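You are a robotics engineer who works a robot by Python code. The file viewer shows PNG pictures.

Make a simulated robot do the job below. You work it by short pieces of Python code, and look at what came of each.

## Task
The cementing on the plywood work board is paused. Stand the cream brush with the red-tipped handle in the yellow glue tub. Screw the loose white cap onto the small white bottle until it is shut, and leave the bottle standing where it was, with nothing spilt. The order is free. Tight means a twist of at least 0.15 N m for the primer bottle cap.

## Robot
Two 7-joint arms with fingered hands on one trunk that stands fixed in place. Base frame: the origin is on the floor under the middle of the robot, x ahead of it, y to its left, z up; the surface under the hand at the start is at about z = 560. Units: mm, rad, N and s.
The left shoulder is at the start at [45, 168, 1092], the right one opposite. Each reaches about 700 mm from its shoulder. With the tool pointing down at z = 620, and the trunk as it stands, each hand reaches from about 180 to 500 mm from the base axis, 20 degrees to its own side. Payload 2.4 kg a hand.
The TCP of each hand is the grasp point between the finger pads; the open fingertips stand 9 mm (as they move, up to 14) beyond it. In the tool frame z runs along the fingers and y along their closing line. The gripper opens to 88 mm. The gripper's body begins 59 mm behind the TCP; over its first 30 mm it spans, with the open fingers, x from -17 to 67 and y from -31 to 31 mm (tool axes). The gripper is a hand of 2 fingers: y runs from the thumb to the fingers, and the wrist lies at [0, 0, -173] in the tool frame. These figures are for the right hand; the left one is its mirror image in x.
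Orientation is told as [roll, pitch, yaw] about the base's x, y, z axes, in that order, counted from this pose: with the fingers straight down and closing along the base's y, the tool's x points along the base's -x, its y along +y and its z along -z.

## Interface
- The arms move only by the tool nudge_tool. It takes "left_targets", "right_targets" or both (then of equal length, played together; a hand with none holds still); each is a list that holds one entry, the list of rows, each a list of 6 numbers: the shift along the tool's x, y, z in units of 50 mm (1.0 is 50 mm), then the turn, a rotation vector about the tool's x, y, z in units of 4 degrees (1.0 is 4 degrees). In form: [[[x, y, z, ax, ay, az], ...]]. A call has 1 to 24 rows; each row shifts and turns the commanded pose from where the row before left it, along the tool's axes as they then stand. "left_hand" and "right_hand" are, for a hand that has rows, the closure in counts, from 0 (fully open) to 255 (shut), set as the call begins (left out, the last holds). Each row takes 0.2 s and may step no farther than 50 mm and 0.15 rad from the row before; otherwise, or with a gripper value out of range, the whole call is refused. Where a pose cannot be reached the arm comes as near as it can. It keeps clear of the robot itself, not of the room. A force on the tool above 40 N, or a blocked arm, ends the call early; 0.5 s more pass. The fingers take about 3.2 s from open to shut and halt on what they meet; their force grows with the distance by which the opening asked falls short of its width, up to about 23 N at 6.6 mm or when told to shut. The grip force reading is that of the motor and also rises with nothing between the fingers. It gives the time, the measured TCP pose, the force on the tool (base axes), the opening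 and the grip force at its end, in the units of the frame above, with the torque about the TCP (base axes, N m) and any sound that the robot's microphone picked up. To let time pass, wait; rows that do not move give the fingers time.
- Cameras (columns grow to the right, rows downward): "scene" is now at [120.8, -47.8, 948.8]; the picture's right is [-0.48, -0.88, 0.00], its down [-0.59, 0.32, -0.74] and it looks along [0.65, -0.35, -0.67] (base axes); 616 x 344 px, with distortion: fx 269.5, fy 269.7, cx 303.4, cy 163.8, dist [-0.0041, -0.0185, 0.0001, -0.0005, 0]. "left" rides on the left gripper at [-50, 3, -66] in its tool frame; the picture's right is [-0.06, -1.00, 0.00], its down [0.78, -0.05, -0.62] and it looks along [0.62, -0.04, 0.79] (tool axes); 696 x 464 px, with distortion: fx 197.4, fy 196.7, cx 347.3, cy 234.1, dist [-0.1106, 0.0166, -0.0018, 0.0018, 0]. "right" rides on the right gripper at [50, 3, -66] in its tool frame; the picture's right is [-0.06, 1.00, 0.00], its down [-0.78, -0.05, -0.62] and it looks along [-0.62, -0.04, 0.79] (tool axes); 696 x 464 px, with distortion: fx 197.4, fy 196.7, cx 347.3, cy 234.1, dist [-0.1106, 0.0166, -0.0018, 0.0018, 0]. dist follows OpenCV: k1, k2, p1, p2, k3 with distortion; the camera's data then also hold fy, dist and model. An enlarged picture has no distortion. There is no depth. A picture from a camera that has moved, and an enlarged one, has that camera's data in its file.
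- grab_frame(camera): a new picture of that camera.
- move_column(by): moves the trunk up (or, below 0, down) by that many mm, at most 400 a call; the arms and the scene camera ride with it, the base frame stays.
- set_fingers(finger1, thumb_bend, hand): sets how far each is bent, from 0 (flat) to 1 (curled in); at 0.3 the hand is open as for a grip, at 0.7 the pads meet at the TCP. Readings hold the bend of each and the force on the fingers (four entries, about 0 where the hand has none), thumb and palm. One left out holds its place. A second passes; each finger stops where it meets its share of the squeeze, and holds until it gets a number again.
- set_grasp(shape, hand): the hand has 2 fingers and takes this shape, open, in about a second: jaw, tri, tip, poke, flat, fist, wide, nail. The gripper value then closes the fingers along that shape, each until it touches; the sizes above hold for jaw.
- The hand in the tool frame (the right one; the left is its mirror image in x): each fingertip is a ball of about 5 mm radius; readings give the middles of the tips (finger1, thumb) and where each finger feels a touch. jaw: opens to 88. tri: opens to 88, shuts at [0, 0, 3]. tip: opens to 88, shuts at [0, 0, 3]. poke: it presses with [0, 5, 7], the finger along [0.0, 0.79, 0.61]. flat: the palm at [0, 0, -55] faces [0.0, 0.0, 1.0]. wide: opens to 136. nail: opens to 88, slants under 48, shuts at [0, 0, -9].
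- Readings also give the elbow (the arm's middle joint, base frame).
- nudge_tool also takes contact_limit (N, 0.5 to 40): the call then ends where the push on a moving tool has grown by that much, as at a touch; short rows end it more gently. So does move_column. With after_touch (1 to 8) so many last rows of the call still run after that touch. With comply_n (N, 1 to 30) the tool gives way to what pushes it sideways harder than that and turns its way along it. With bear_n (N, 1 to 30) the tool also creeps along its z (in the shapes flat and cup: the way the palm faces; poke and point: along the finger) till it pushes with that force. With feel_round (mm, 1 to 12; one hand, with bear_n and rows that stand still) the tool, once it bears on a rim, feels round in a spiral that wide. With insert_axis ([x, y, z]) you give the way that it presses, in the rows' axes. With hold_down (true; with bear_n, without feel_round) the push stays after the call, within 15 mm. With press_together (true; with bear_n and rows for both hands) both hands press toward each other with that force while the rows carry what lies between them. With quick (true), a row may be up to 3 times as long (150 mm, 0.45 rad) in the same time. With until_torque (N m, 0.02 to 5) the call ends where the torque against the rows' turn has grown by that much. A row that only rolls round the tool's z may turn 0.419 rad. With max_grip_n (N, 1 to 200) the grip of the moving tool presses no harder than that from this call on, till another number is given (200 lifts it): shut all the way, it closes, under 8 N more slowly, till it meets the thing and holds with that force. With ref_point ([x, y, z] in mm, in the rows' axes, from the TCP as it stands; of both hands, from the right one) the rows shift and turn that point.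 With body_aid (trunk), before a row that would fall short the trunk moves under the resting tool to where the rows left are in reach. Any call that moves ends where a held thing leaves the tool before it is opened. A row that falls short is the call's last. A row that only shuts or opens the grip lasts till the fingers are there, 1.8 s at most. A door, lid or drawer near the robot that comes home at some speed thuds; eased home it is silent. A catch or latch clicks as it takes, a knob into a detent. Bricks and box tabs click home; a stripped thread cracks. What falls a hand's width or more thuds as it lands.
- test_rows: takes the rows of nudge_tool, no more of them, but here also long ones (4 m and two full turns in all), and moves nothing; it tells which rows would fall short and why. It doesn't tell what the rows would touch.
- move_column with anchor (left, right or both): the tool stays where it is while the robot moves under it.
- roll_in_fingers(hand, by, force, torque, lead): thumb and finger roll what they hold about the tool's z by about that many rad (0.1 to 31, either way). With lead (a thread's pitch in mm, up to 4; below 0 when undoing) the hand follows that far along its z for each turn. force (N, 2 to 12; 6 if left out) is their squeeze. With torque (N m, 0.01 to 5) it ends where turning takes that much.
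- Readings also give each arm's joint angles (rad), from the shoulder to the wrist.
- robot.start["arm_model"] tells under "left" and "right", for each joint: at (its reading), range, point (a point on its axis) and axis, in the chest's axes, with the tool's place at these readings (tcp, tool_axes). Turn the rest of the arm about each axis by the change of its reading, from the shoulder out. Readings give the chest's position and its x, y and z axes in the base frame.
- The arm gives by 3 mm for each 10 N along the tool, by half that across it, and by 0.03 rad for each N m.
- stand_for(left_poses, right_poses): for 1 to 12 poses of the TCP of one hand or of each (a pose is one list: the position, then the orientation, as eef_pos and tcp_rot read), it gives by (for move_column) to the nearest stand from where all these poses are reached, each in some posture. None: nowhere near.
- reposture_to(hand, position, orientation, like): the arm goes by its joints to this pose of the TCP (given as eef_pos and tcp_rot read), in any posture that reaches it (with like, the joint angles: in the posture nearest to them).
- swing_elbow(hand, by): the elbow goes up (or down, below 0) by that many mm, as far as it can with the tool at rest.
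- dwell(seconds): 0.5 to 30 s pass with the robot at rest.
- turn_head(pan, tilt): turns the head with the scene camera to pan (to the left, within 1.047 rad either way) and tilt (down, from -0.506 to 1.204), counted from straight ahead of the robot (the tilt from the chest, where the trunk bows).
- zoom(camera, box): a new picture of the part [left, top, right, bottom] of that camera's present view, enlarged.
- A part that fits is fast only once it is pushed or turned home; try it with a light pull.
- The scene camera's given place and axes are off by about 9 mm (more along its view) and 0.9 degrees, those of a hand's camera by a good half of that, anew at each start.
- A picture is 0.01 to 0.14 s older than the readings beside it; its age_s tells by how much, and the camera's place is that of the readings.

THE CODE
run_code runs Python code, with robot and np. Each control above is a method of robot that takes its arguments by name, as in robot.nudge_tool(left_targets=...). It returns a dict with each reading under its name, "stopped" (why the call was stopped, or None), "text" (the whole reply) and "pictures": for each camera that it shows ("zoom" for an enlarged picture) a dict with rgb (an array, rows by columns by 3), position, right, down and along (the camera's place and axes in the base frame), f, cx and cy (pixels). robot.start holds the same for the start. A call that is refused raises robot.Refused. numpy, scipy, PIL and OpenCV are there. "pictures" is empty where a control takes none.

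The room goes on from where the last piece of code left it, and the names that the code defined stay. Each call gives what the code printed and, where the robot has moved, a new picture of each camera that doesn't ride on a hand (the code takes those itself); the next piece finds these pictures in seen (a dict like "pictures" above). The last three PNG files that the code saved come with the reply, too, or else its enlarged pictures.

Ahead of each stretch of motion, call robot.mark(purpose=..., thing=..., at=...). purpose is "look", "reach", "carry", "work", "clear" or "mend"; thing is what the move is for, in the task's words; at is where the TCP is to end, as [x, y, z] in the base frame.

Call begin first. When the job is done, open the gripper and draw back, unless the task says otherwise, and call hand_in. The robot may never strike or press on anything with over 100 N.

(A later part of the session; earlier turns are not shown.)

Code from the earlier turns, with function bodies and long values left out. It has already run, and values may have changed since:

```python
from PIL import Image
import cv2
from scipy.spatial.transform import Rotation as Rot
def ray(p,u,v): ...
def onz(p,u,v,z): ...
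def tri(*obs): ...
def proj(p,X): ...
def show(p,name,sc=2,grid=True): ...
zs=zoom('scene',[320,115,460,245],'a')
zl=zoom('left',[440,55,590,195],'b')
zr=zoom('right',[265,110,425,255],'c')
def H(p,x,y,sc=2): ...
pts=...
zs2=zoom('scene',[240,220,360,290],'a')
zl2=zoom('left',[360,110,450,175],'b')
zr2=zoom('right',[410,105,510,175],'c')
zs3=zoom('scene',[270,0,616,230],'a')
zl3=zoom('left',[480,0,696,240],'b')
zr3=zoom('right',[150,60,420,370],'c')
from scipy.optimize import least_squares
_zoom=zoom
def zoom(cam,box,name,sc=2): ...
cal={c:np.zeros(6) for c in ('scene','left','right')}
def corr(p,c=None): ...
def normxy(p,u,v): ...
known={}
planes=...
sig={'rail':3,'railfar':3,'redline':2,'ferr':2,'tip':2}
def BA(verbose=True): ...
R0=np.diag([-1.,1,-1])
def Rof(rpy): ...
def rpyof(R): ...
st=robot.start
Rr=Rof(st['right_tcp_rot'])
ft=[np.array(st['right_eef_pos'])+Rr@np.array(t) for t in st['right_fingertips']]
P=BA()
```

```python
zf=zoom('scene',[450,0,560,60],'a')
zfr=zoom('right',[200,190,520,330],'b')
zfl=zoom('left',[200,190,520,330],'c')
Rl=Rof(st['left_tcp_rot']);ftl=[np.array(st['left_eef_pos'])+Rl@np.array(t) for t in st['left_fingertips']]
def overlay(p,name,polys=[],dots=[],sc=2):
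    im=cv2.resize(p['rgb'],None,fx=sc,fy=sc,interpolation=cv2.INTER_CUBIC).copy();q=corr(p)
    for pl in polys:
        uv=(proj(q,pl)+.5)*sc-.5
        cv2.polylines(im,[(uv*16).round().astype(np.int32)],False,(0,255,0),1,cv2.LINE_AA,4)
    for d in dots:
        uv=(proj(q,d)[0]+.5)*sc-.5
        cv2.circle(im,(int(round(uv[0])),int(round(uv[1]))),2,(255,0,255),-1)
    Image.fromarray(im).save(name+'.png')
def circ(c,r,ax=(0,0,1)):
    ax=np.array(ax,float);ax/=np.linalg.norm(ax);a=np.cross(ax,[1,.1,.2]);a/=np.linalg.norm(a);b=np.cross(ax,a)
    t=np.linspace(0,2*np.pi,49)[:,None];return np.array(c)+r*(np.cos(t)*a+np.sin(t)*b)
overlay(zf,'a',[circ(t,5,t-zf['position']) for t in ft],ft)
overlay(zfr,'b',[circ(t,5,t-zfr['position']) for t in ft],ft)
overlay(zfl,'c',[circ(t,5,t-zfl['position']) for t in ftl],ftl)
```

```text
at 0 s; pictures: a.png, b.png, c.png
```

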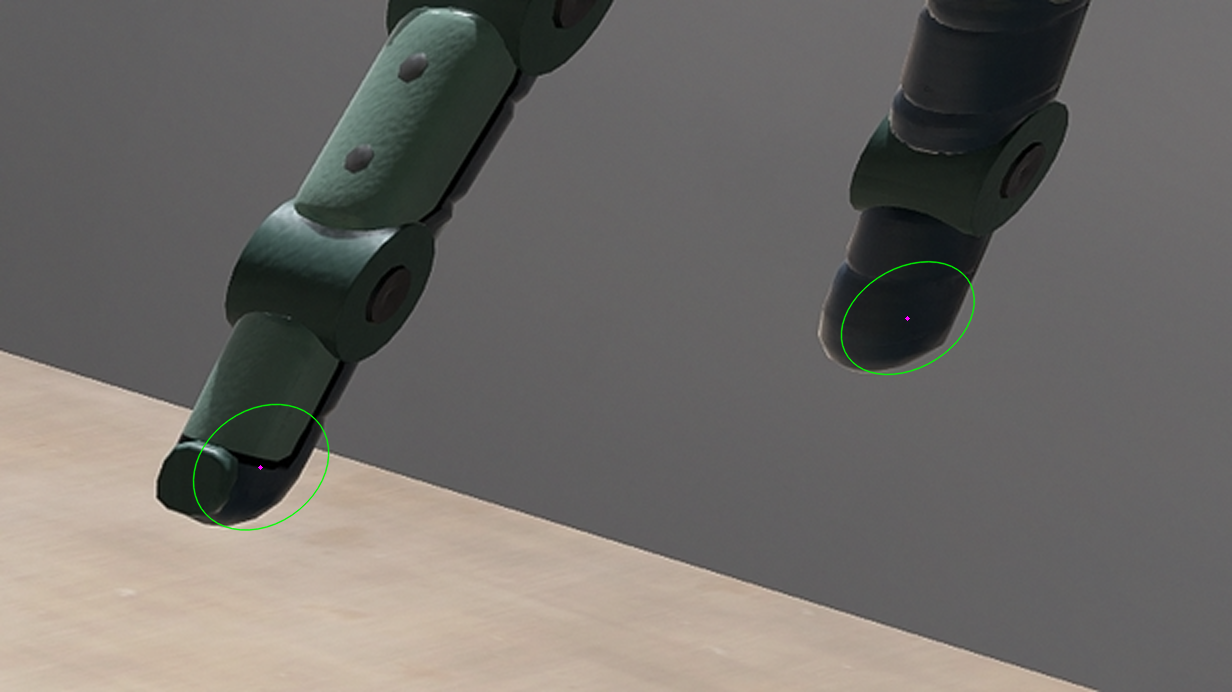

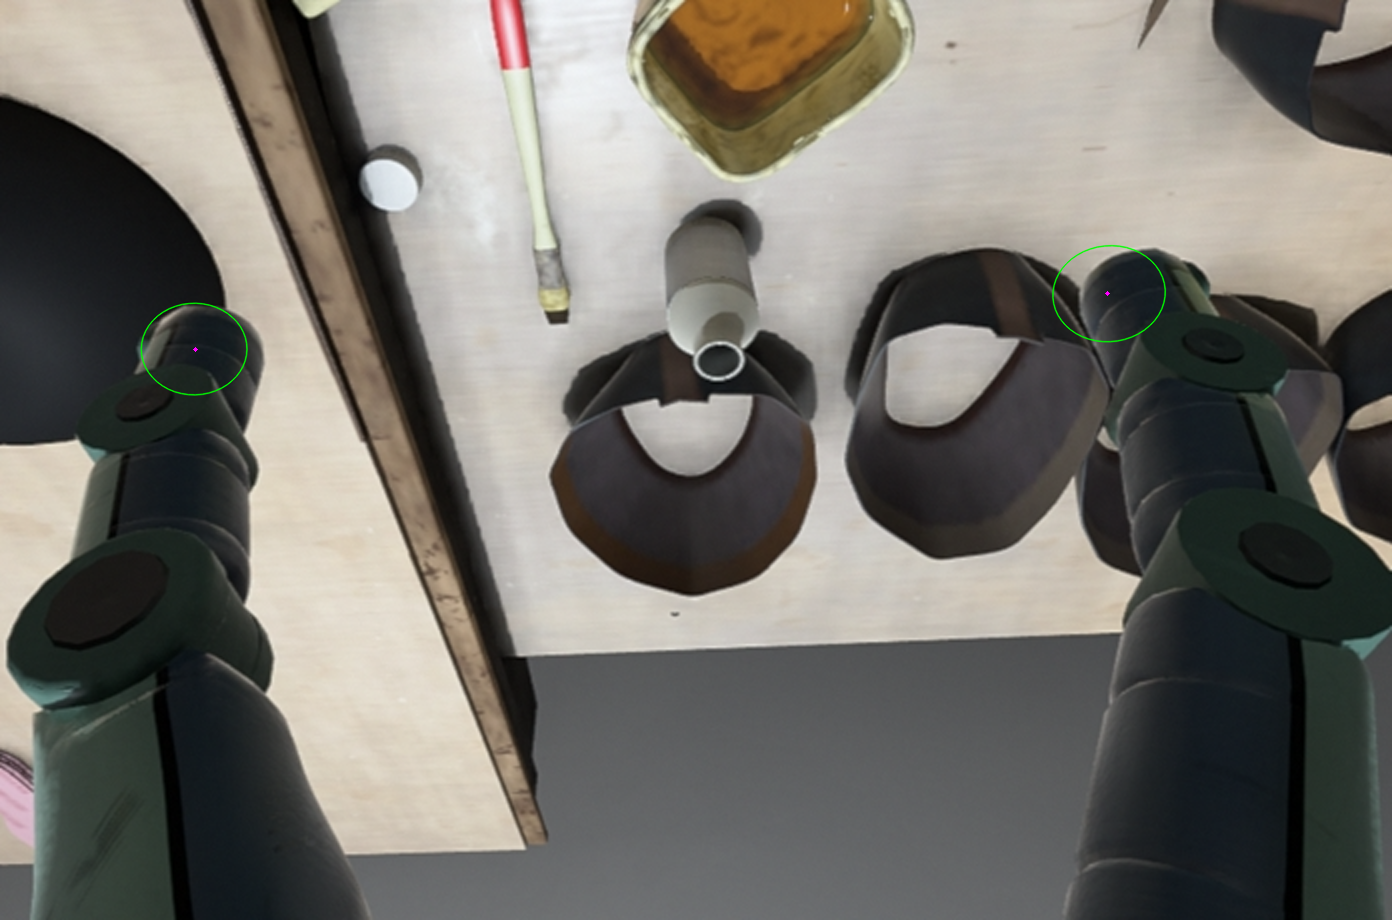

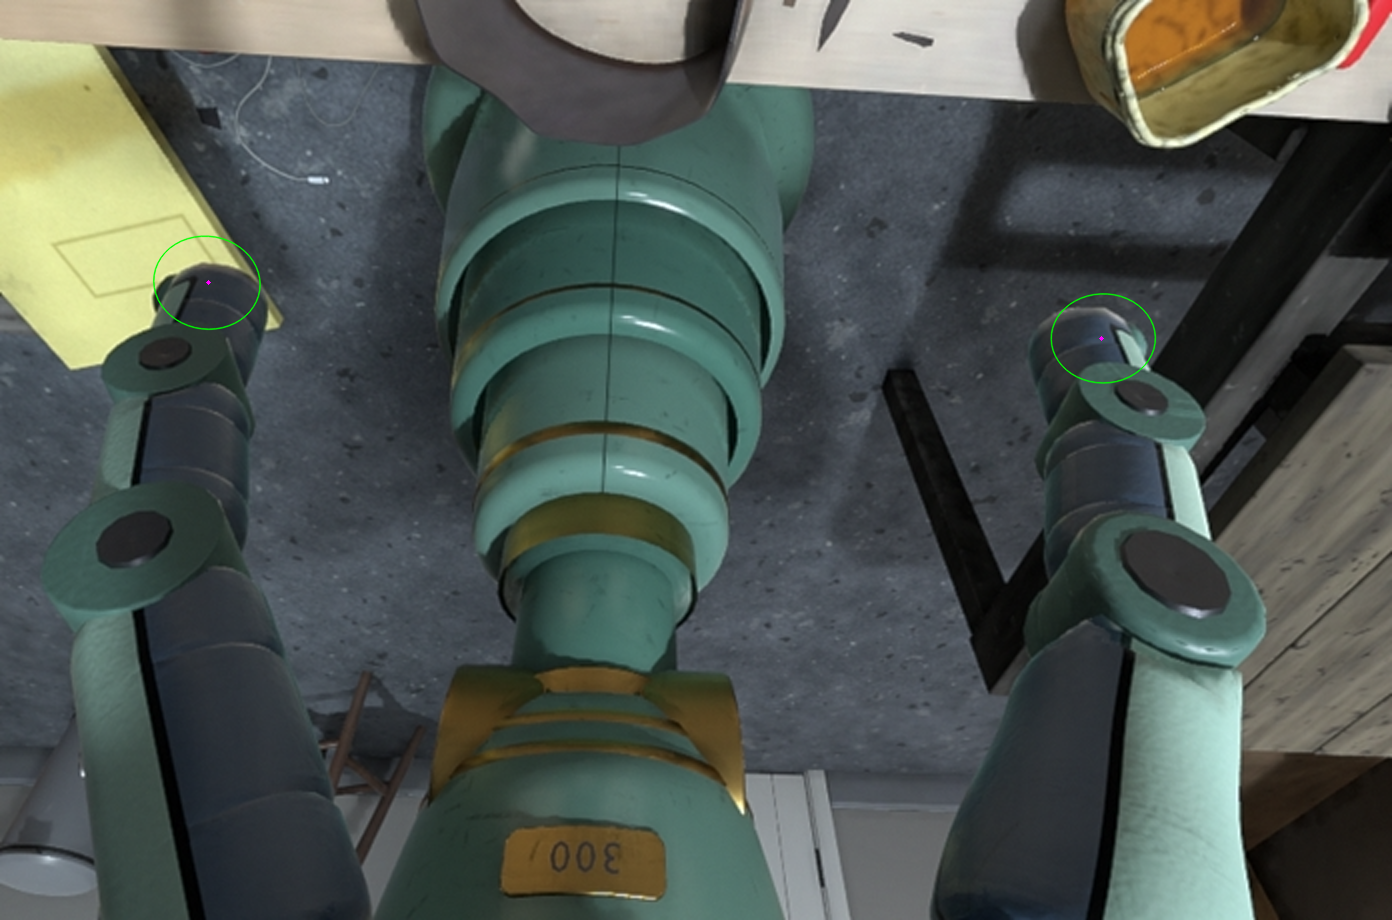

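```python
def C(p,x,y,sc=2): return (corr(p),(x+.5)/sc-.5,(y+.5)/sc-.5)
# tub rim at trial heights
rimS=[(505,281),(470,292),(440,335),(405,400),(402,450),(440,490),(520,522),(600,543),(650,538),(685,490),(705,400),(700,355),(660,322),(580,300)]
rimR=[(975,112),(1010,125),(1075,215),(1125,300),(1122,360),(1050,435),(960,495),(900,535),(850,535),(790,480),(715,385),(712,335),(770,270),(880,170),(940,122)]
rimL=[(610,542),(645,570),(655,680),(635,735),(560,780),(430,855),(385,862),(350,820),(328,730),(345,680),(420,625),(520,572)]
import matplotlib; matplotlib.use('Agg'); import matplotlib.pyplot as plt
fig,ax=plt.subplots(1,3,figsize=(18,7))
for a,z in zip(ax,(625,632,639)):
    for p,r,c in ((zs,rimS,'r'),(zr,rimR,'g'),(zl,rimL,'b')):
        X=np.array([onz(*C(p,*uv),z) for uv in r+r[:1]]);a.plot(-X[:,1],X[:,0],c+'.-')
    a.set_aspect('equal');a.grid();a.set_title(z)
plt.tight_layout();plt.savefig('a.png',dpi=80)
N=P['neck'];cp=P['cap'];zb=563.3
def model():
    return [circ(N,12),circ([N[0],N[1],zb+2],23),circ([N[0],N[1],N[2]-36],23),circ([N[0],N[1],N[2]-22],12),circ(cp,15),circ([cp[0],cp[1],zb],15)]
overlay(zs,'b',model());overlay(zr,'c',model())
print('cup1 seam',tri(C(zs,293,75),C(zl3,640,117),C(zr,823,873)))
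print('cup2 seam',tri(C(zs3,97,496),C(zl3,160,193),C(zr,1335,797)),tri(C(zs3,138,491),C(zl3,213,221),C(zr,1262,785)))
print('cup2 corner',tri(C(zs3,204,470),C(zl3,330,226),C(zr,1048,880)))
print('cup2 base',[onz(*C(zr,*uv),zb).round() for uv in ((1250,648),(1170,662),(1100,700),(1340,675))])
print('block',tri(C(zs,1000,317),C(zl,835,747),C(zr,212,296)),onz(*C(zr,345,200),zb),onz(*C(zr,212,296),595))
print('rail',[onz(*C(zr,*uv),632).round(1) for uv in ((60,0),(165,330),(262,600),(365,918))],[onz(*C(zl,*uv),632).round(1) for uv in ((1392,345),(895,918))])
print('edge',[onz(*C(zs,*uv),zb).round(1) for uv in ((500,0),(960,360))],[onz(*C(zl,*uv),zb).round(1) for uv in ((1392,45),(860,740))])
```

```text
Traceback (most recent call last):
  File "code8", line 7, in <module>
    import matplotlib; matplotlib.use('Agg'); import matplotlib.pyplot as plt
    ^^^^^^^^^^^^^^^^^
ModuleNotFoundError: No module named 'matplotlib'
at 0 s; pictures: none, as the robot has not moved
```

```python
def rect(p,z,x0,x1,y0,y1,s=3):
    xs=np.arange(x1,x0,-1/s);ys=np.arange(y1,y0,-1/s)
    X,Y=np.meshgrid(xs,ys,indexing='ij')
    uv=proj(corr(p),np.stack([X.ravel(),Y.ravel(),np.full(X.size,z)],1)).reshape(X.shape+(2,)).astype(np.float32)
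    im=cv2.remap(p['rgb'],uv[...,0],uv[...,1],cv2.INTER_CUBIC)
    g=20
    for x in range(int(np.ceil(x0/g))*g,int(x1)+1,g):
        cv2.putText(im,str(x),(0,int((x1-x)*s)+4),0,0.35,(0,255,255),1)
        for y in range(int(np.ceil(y0/g))*g,int(y1)+1,g): cv2.circle(im,(int((y1-y)*s),int((x1-x)*s)),1,(0,255,255),-1)
    for y in range(int(np.ceil(y0/g))*g,int(y1)+1,g): cv2.putText(im,str(y),(int((y1-y)*s)-16,10),0,0.35,(0,255,255),1)
    return im
Image.fromarray(np.vstack([np.hstack([rect(p,z,240,390,-360,-200) for p in (zs,zl,zr)]) for z in (632,640)])).save('a.png')
N=P['neck'];cp=P['cap'];zb=563.3
def model():
    return [circ(N,12),circ([N[0],N[1],zb+2],23),circ([N[0],N[1],N[2]-36],23),circ([N[0],N[1],N[2]-22],12),circ(cp,15),circ([cp[0],cp[1],zb],15)]
overlay(zs,'b',model());overlay(zr,'c',model())
print('cup1 seam',tri(C(zs,293,75),C(zl3,640,117),C(zr,823,873)))
print('cup2 seam',tri(C(zs3,97,496),C(zl3,160,193),C(zr,1335,797)),tri(C(zs3,138,491),C(zl3,213,221),C(zr,1262,785)))
print('cup2 corner',tri(C(zs3,204,470),C(zl3,330,226),C(zr,1048,880)))
print('cup2 base',[onz(*C(zr,*uv),zb).round() for uv in ((1250,648),(1170,662),(1100,700),(1340,675))])
print('block',tri(C(zs,1000,317),C(zl,835,747),C(zr,212,296)),onz(*C(zr,345,200),zb),onz(*C(zr,212,296),595))
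print('rail',[onz(*C(zr,*uv),632).round(1) for uv in ((60,0),(165,330),(262,600),(365,918))],[onz(*C(zl,*uv),632).round(1) for uv in ((1392,345),(895,918))])
print('edge',[onz(*C(zs,*uv),zb).round(1) for uv in ((500,0),(960,360))],[onz(*C(zl,*uv),zb).round(1) for uv in ((1392,45),(860,740))])
```

```text
cup1 seam (array([ 514.2, -318.4,  623.1]), [2.0, 1.2, 3.0])
cup2 seam (array([ 483.4, -136.2,  625.8]), [0.3, 0.2, 0.3]) (array([ 477.1, -162.8,  624.4]), [0.7, 0.4, 0.5])
cup2 corner (array([ 494. , -224.9,  618.7]), [9.5, 15.6, 24.3])
cup2 base [array([ 459., -149.,  563.]), array([ 463., -179.,  563.]), array([ 479., -203.,  563.]), array([ 474., -111.,  563.])]
block (array([ 299. , -494.9,  582. ]), [10.1, 12.4, 2.7]) [ 280.398 -456.024  563.3  ] [ 297.338 -492.002  595.   ]
rail [array([ 222.9, -489.7,  632. ]), array([ 296.2, -491.6,  632. ]), array([ 377.4, -490.4,  632. ]), array([ 513.3, -492.5,  632. ])] [array([ 432.3, -495.1,  632. ]), array([ 250. , -495.1,  632. ])]
edge [array([ 597.6, -503. ,  563.3]), array([ 303.5, -499.4,  563.3])] [array([ 503.5, -507.7,  563.3]), array([ 298.7, -505.6,  563.3])]
at 0 s; pictures: a.png, b.png, c.png
```

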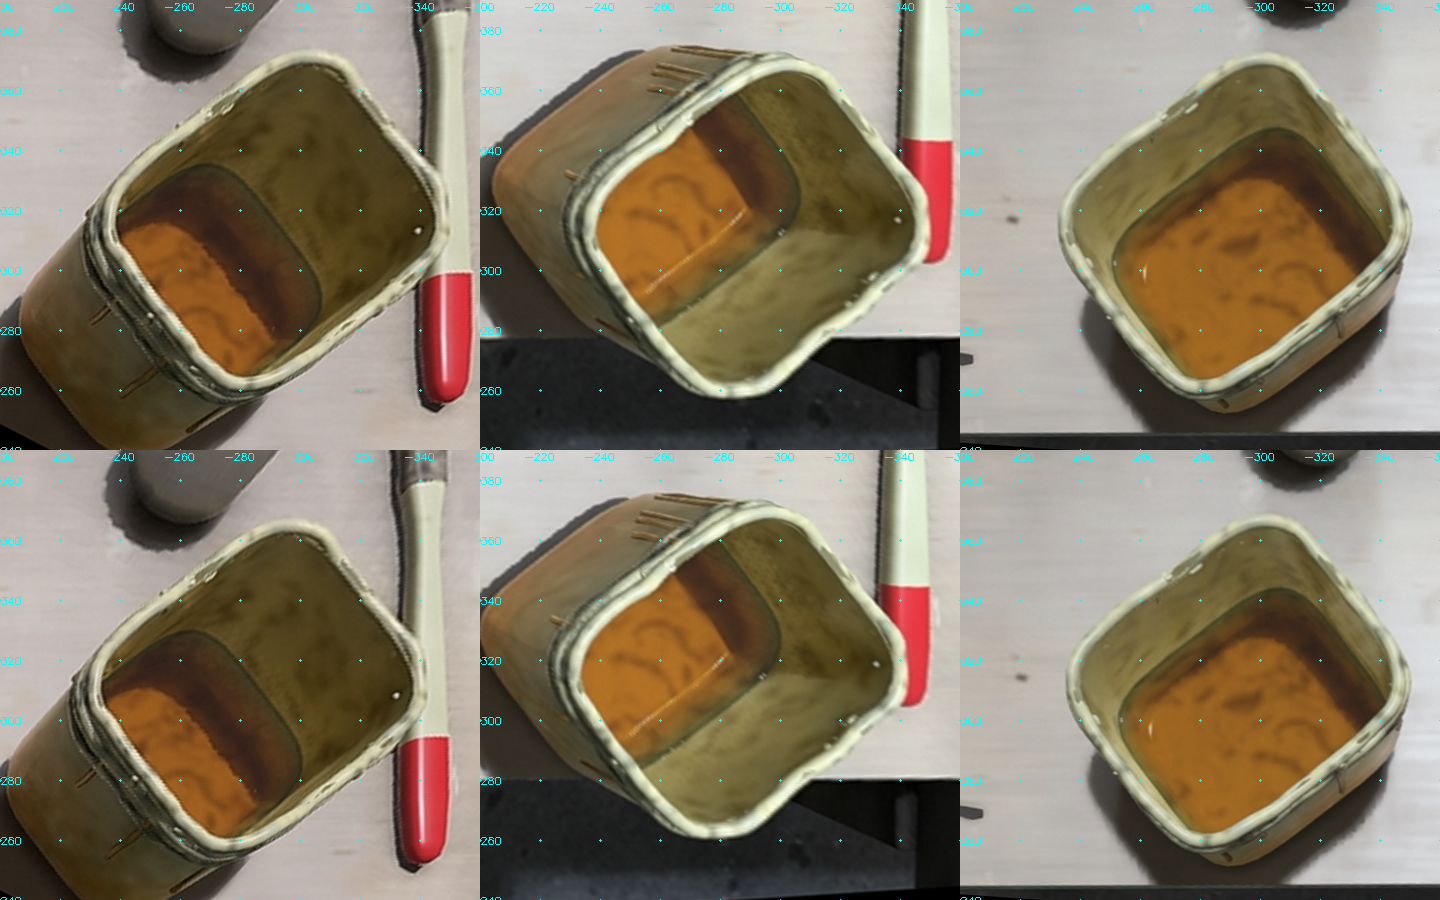

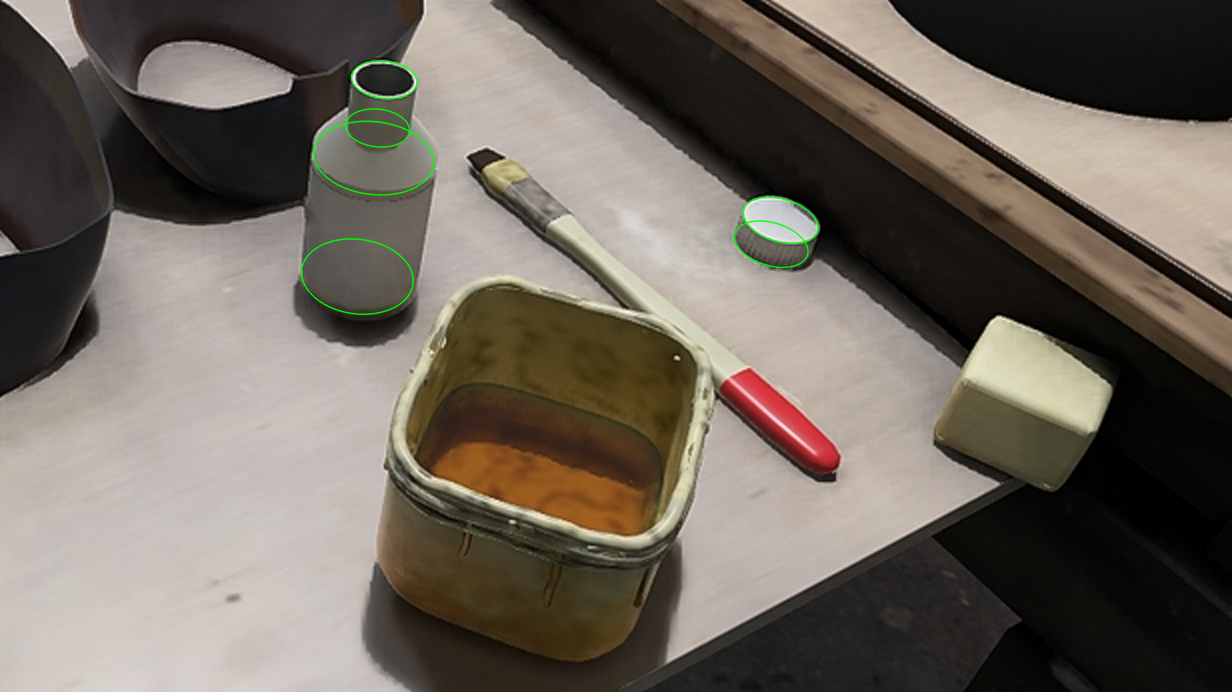

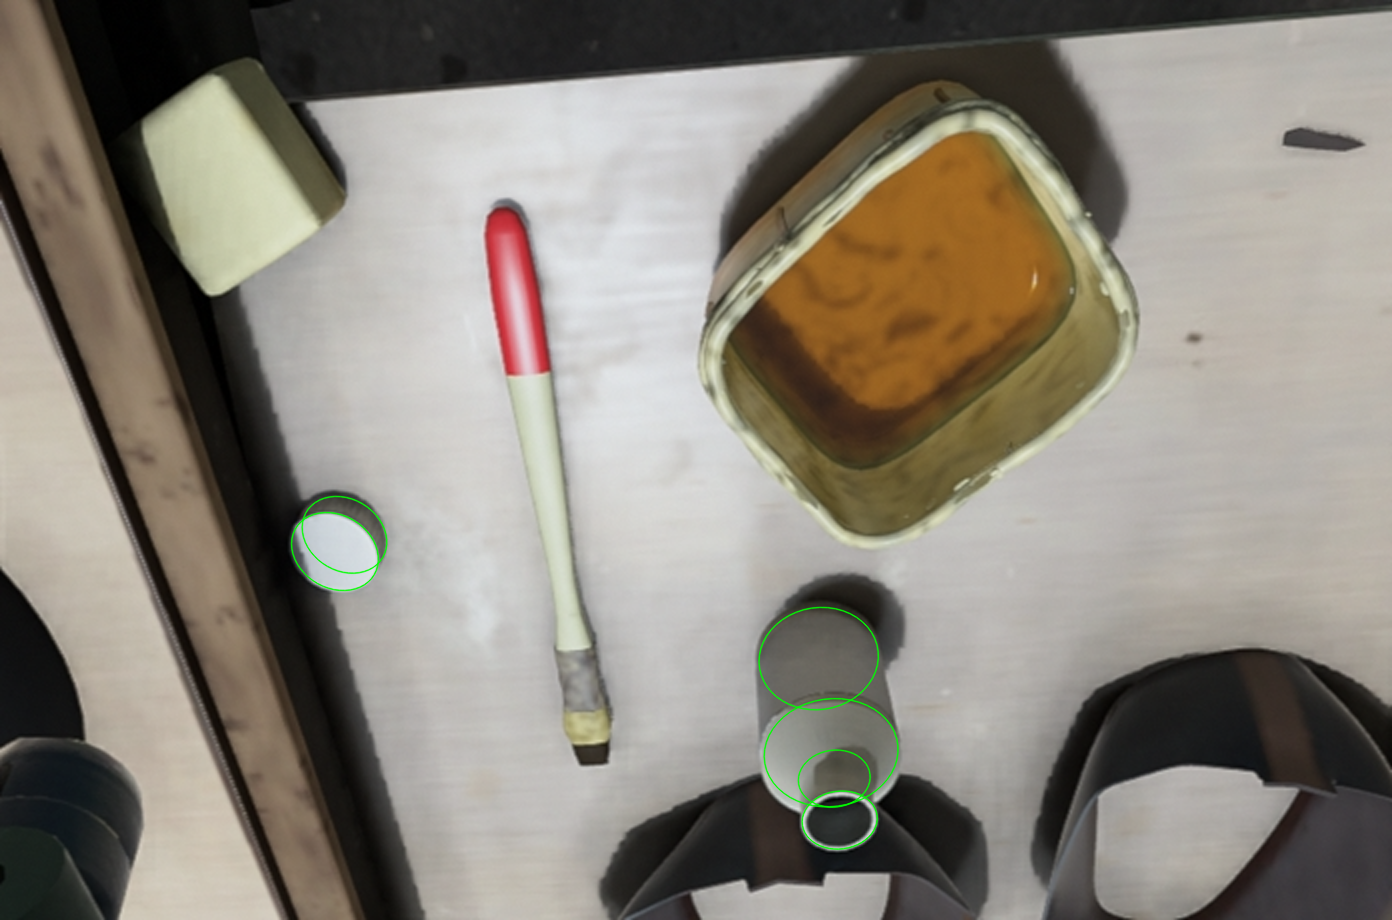

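```python
def Rzx(z,x):
    z=np.array(z,float);z/=np.linalg.norm(z);x=np.array(x,float);x-=z*(x@z);x/=np.linalg.norm(x);return np.stack([x,np.cross(z,x),z],1)
def pose(p,R): return [float(a) for a in p]+[float(a) for a in rpyof(R)]
d2r=np.radians
def Rcap(t): return Rzx([0,-np.sin(d2r(t)),-np.cos(d2r(t))],[0,1,0])
def Rleft(az,phi,up=True):
    h=np.array([np.sin(d2r(az)),-np.cos(d2r(az)),0]);z=h*np.cos(d2r(phi))+np.array([0,0,-np.sin(d2r(phi))])
    return Rzx(z,[0,0,-1 if up else 1])
rp=[pose([389,-485,570],Rcap(12))]+[pose([452,-315,660],Rof([0,0,y])) for y in (1.5,0,-1.5,-3)]+[pose([350,-407,568],Rof([0,-.5,0]))]
print(robot.stand_for(right_poses=rp)['text'])
for up in (True,False):
  for az in (20,30,40):
    for phi in (5,15,30):
        lp=[pose([452,-315,605],Rleft(az,phi,up))]
        print(up,az,phi,robot.stand_for(left_poses=lp)['text'])
```

```text
by: -300.0
True 20 5 by: -300.0
True 20 15 by: -300.0
True 20 30 by: -300.0
True 30 5 by: -300.0
True 30 15 by: -300.0
True 30 30 by: -300.0
True 40 5 by: -300.0
True 40 15 by: -300.0
True 40 30 by: -300.0
False 20 5 by: -300.0
False 20 15 by: -300.0
False 20 30 by: -300.0
False 30 5 by: -300.0
False 30 15 by: -300.0
False 30 30 by: -300.0
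False 40 5 by: -300.0
False 40 15 by: -300.0
False 40 30 by: -300.0
at 0 s; pictures: scene
```

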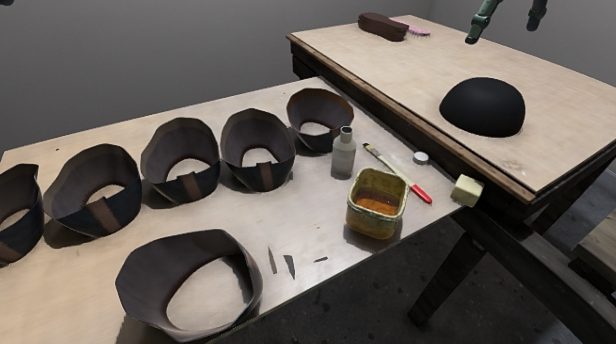

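```python
for p in rp: print(np.round(p,2),robot.stand_for(right_poses=[p])['text'])
for z in (650,700,750,800,850,900): print(z,robot.stand_for(right_poses=[pose([389,-485,z],Rcap(12))])['text'],robot.stand_for(left_poses=[pose([452,-315,z],Rleft(27,15))])['text'])
AM=st['arm_model']
def fk(h,q,cpos,cax):
    m=AM[h];R=np.eye(3);t=np.zeros(3);P=[]
    for i in range(7):
        p=np.array(m['point'][i]);P.append(R@p+t)
        a=np.array(m['axis'][i]);Ri=Rot.from_rotvec(a/np.linalg.norm(a)*(q[i]-m['at'][i])).as_matrix()
        t=t+R@(p-Ri@p);R=R@Ri
    Cx=np.array(cax).T
    return Cx@(R@np.array(m['tcp'])+t)+cpos,Cx@R@np.array(m['tool_axes']).T,np.array([Cx@p+cpos for p in P])
for h in ('left','right'):
    print(fk(h,st[h+'_joint angles'],st['chest position'],st['chest axes']))
# dome
print('dome',[onz(*C(zs3,*uv),638).round() for uv in ((606,350),(700,415),(770,425),(840,400))],[onz(*C(zr3,*uv),638).round() for uv in ((450,356),(570,400),(630,480))])
o,d=ray(*C(zs3,730,257));print([(o+d*t).round() for t in (600,650,700)])
```

```text
[ 389.   -485.    570.      0.     -0.21   -1.57] by: -300.0
[ 452.  -315.   660.     0.     0.     1.5] by: -200.0
[ 452. -315.  660.    0.    0.    0.] by: -200.0
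[ 452.  -315.   660.     0.     0.    -1.5] by: -200.0
[ 452. -315.  660.    0.    0.   -3.] by: -200.0
[ 350.  -407.   568.     0.    -0.5    0. ] by: -100.0
650 by: -200.0 by: -300.0
700 by: -200.0 by: -300.0
750 by: -200.0 by: -300.0
800 by: -200.0 by: -300.0
850 by: -100.0 by: -200.0
900 by: -100.0 by: -200.0
(array([356.274,  -5.152, 943.41 ]), array([[-1.   ,  0.001,  0.001],
       [ 0.   ,  1.   , -0.001],
       [-0.001, -0.001, -1.   ]]), array([[  45.709,  104.003, 1091.7  ],
       [  45.699,  168.103, 1091.69 ],
       [ 119.319,  190.249, 1065.864],
       [ 301.669,  218.339, 1015.357],
       [ 337.402,  147.32 , 1043.879],
       [ 356.119,   -4.993, 1116.573],
       [ 356.187,   -5.016, 1061.565]]))
(array([ 257.222, -339.653,  893.978]), array([[-1.   , -0.   ,  0.002],
       [-0.   ,  1.   , -0.002],
       [-0.002, -0.002, -1.   ]]), array([[  45.641, -103.397, 1091.719],
       [  45.651, -167.497, 1091.728],
       [  31.947, -244.472, 1070.142],
       [  26.942, -429.31 , 1020.964],
       [ 109.697, -416.48 , 1032.41 ],
       [ 256.862, -339.322, 1067.053],
       [ 256.96 , -339.437, 1012.045]]))
dome [array([ 447., -578.,  638.]), array([ 348., -567.,  638.]), array([ 316., -602.,  638.]), array([ 311., -681.,  638.])] [array([ 303., -639.,  638.]), array([ 339., -575.,  638.]), array([ 407., -560.,  638.])]
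[array([ 364., -538.,  761.]), array([ 386., -580.,  744.]), array([ 407., -621.,  727.])]
at 0 s; pictures: scene
```

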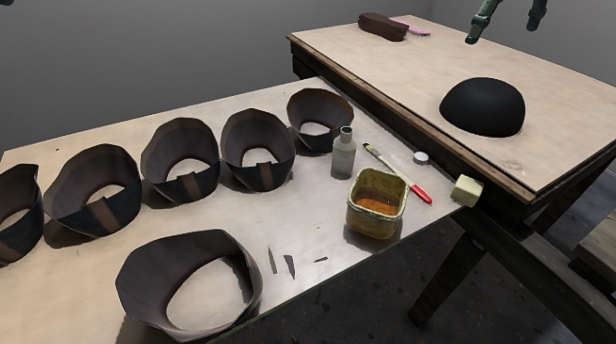

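```python
from scipy.spatial.transform import Slerp
from scipy.interpolate import PchipInterpolator, CubicSpline
S=dict(st)
def upd(r,show=True):
    for k,v in r.items():
        if k!='pictures': S[k]=v
    if show: print(r['text'])
    return r
def cur(h): return np.array(S[h+'_eef_pos'],float),Rof(S[h+'_tcp_rot'])
def path(p0,Ra,wps,n=None,vmax=30,wmax=0.12,ease=True):
    Ps=np.array([p0]+[w[0] for w in wps],float);Rs=Rot.from_matrix(np.array([Ra]+[w[1] for w in wps]))
    d=np.array([max(np.linalg.norm(Ps[i+1]-Ps[i])/vmax,(Rs[i].inv()*Rs[i+1]).magnitude()/wmax,1e-3) for i in range(len(wps))])
    t=np.r_[0,np.cumsum(d)]
    if n is None: n=int(np.ceil(t[-1]))+(2 if ease else 0)
    w=np.ones(n)
    if ease and n>=5: w[0]=w[-1]=.35;w[1]=w[-2]=.75
    elif ease and n>=3: w[0]=w[-1]=.6
    u=np.clip(np.cumsum(w)/w.sum()*t[-1],0,t[-1])
    return list(zip(PchipInterpolator(t,Ps)(u),Slerp(t,Rs)(u).as_matrix()))
def torows(p0,Ra,poses):
    rows=[]
    for p,R in poses:
        rows.append([float(a) for a in np.r_[Ra.T@(p-p0)/50,Rot.from_matrix(Ra.T@R).as_rotvec()/d2r(4)]]);p0,Ra=p,R
    return [rows]
def plan(h,wps,**k):
    p0,Ra=cur(h);return torows(p0,Ra,path(p0,Ra,wps,**k))
def ik(h,p,R,q0,cpos,cax):
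    rg=np.array(AM[h]['range']);q0=np.clip(q0,rg[:,0]+1e-3,rg[:,1]-1e-3)
    def f(q):
        t,Rt,_=fk(h,q,cpos,cax);return np.r_[t-p,200*Rot.from_matrix(Rt@R.T).as_rotvec(),3*(q-q0)]
    s=least_squares(f,q0,bounds=(rg[:,0],rg[:,1]));return s.x,np.linalg.norm(s.fun[:6])
def sim(h,poses,q=None,cpos=None,every=3):
    q=np.array(S[h+'_joint angles']) if q is None else q;cpos=np.array(S['chest position']) if cpos is None else cpos
    for i,(p,R) in enumerate(poses):
        q,e=ik(h,p,R,q,cpos,S['chest axes'])
        if i%every==0 or i==len(poses)-1: print(i,p.round(),q.round(2),round(e,1),'elbow',fk(h,q,cpos,S['chest axes'])[2][3].round())
    return q
wl=[([385,-185,925],Rleft(27,22))]
wr=[([365,-440,885],Rcap(12))]
sim('left',path(*cur('left'),wl,n=16));sim('right',path(*cur('right'),wr,n=16))
print(robot.test_rows(left_targets=plan('left',wl,n=16),right_targets=plan('right',wr,n=16))['text'])
```

```text
0 [360. -12. 942.] [ 1.34  0.26 -1.1   1.85  1.31 -1.99  2.99] 0.0 elbow [ 302.  215. 1016.]
3 [365. -46. 939.] [ 1.32  0.26 -1.15  1.94  1.13 -1.82  2.86] 0.0 elbow [ 301.  213. 1010.]
6 [370. -84. 935.] [ 1.28  0.26 -1.21  2.02  0.92 -1.59  2.71] 0.0 elbow [297. 213. 999.]
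9 [ 376. -121.  931.] [ 1.23  0.26 -1.28  2.03  0.71 -1.32  2.55] 0.0 elbow [291. 213. 984.]
12 [ 381. -159.  928.] [ 1.17  0.26 -1.35  1.97  0.52 -0.98  2.38] 0.0 elbow [283. 211. 967.]
15 [ 385. -185.  925.] [ 1.14  0.24 -1.39  1.87  0.43 -0.71  2.27] 0.0 elbow [280. 205. 958.]
0 [ 262. -344.  893.] [-0.46  1.27  0.62  2.23  1.38 -1.76 -1.06] 0.0 elbow [  30. -430. 1024.]
3 [ 283. -363.  891.] [-0.42  1.33  0.56  2.13  1.35 -1.69 -0.81] 0.0 elbow [  41. -434. 1036.]
6 [ 305. -384.  889.] [-0.39  1.44  0.47  2.02  1.35 -1.59 -0.51] 0.0 elbow [  56. -437. 1060.]
9 [ 327. -405.  888.] [-0.44  1.61  0.4   1.89  1.41 -1.43 -0.21] 0.0 elbow [  79. -437. 1097.]
12 [ 349. -425.  886.] [-0.58  1.78  0.41  1.74  1.5  -1.3   0.08] 0.0 elbow [ 108. -430. 1128.]
15 [ 365. -440.  885.] [-0.68  1.88  0.43  1.62  1.57 -1.24  0.26] 0.0 elbow [ 130. -421. 1141.]
every row is in reach
left fingertips at the last pose, as now bent (base frame): [[428.0, -164.0, 925.0], [340.0, -209.0, 925.0]]
right fingertips at the last pose, as now bent (base frame): [[413.0, -440.0, 882.0], [315.0, -439.0, 883.0]]
at 0 s; pictures: scene
```

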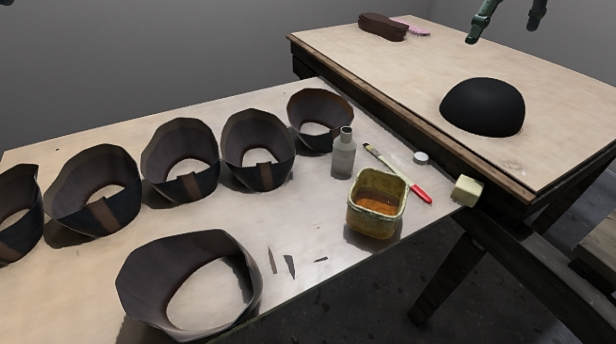

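```python
print('bigcup',tri(C(zs2,105,457),C(zl2,262,707),C(zr2,1388,470)),tri(C(zs2,32,278),C(zl2,262,485),C(zr2,1302,712)))
robot.mark(purpose='reach',thing='loose white cap',at=[260,-341,743])
r=upd(robot.move_column(by=-150))
```

```text
bigcup (array([293.4, -56.9, 623. ]), [2.7, 2.1, 1.8]) (array([324.9, -54.2, 623.5]), [0.1, 0.2, 0.1])
time: 2.4
left_eef_pos: [367.9, -6.7, 760.3]
left_tcp_rot: [-0.004, 0.104, -0.002]
left_wrist_force: [0.0, 0.8, 0.8]
left_ft_torque: [-0.02, 0.02, -0.02]
left_finger_gap: 87.8
left_grasp_force: 0.1
left_shape: jaw
left_bend: [0.3, 0.3]
left_finger forces: [0.0, 0.1, 0.1, 0.0, 0.0, 0.0]
left_fingertips: [[0.0, 48.6, 3.8], [0.5, -50.0, 2.9]]
left_joint angles: [1.342, 0.279, -1.094, 1.861, 1.346, -2.009, 3.021]
left_elbow: [319.8, 218.9, 837.1]
right_eef_pos: [258.3, -341.8, 743.9]
right_tcp_rot: [-0.002, 0.001, 0.001]
right_wrist_force: [-0.4, 0.1, 0.8]
right_ft_torque: [-0.03, -0.03, 0.02]
right_finger_gap: 88.0
right_grasp_force: 0.1
right_shape: jaw
right_bend: [0.3, 0.3]
right_finger forces: [0.0, 0.1, 0.0, 0.1, 0.0, 0.0]
right_fingertips: [[-0.2, 48.6, 3.7], [-0.1, -50.1, 2.8]]
right_joint angles: [-0.326, 1.075, 0.717, 2.344, 1.337, -1.944, -1.138]
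right_elbow: [32.8, -416.5, 833.5]
trunk travel left (down, up): [-173.0, 677.0]
chest position: [55.1, -1.2, 943.8]
chest axes: [[0.9776, 0.0003, -0.2104], [0.0, 1.0, 0.0014], [0.2104, -0.0013, 0.9776]]
head pan, tilt: [-0.497, 0.737]
at 2 s; pictures: scene
```

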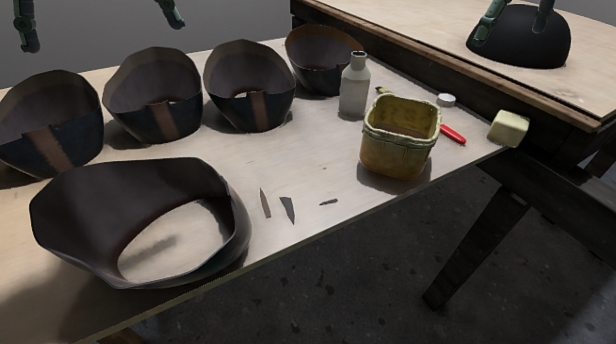

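```python
def grab(c,name=None):
    p=robot.grab_frame(camera=c)['pictures'][c];p['cam']=c
    if name: show(p,name)
    return p
def zat(c,full,X,w,name=None):
    u,v=proj(corr(full),X)[0];h,wd=full['rgb'].shape[:2];hh=w*h/wd
    b=[max(0,u-w/2),max(0,v-hh/2),min(wd,u+w/2),min(h,v+hh/2)]
    p=robot.zoom(camera=c,box=[int(round(a)) for a in b])['pictures']['zoom'];p['cam']=c
    if name: show(p,name)
    return p
f1={c:grab(c) for c in ('scene','left','right')}
print(f1['scene']['position'])
ys=zoom('scene',[320,35,480,150],'a')
yr=zat('right',f1['right'],[400,-390,590],230,'b')
show(f1['left'],'c')
```

```text
[126.9 -47.5 799.5]
at 2 s; pictures: a.png, b.png, c.png
```

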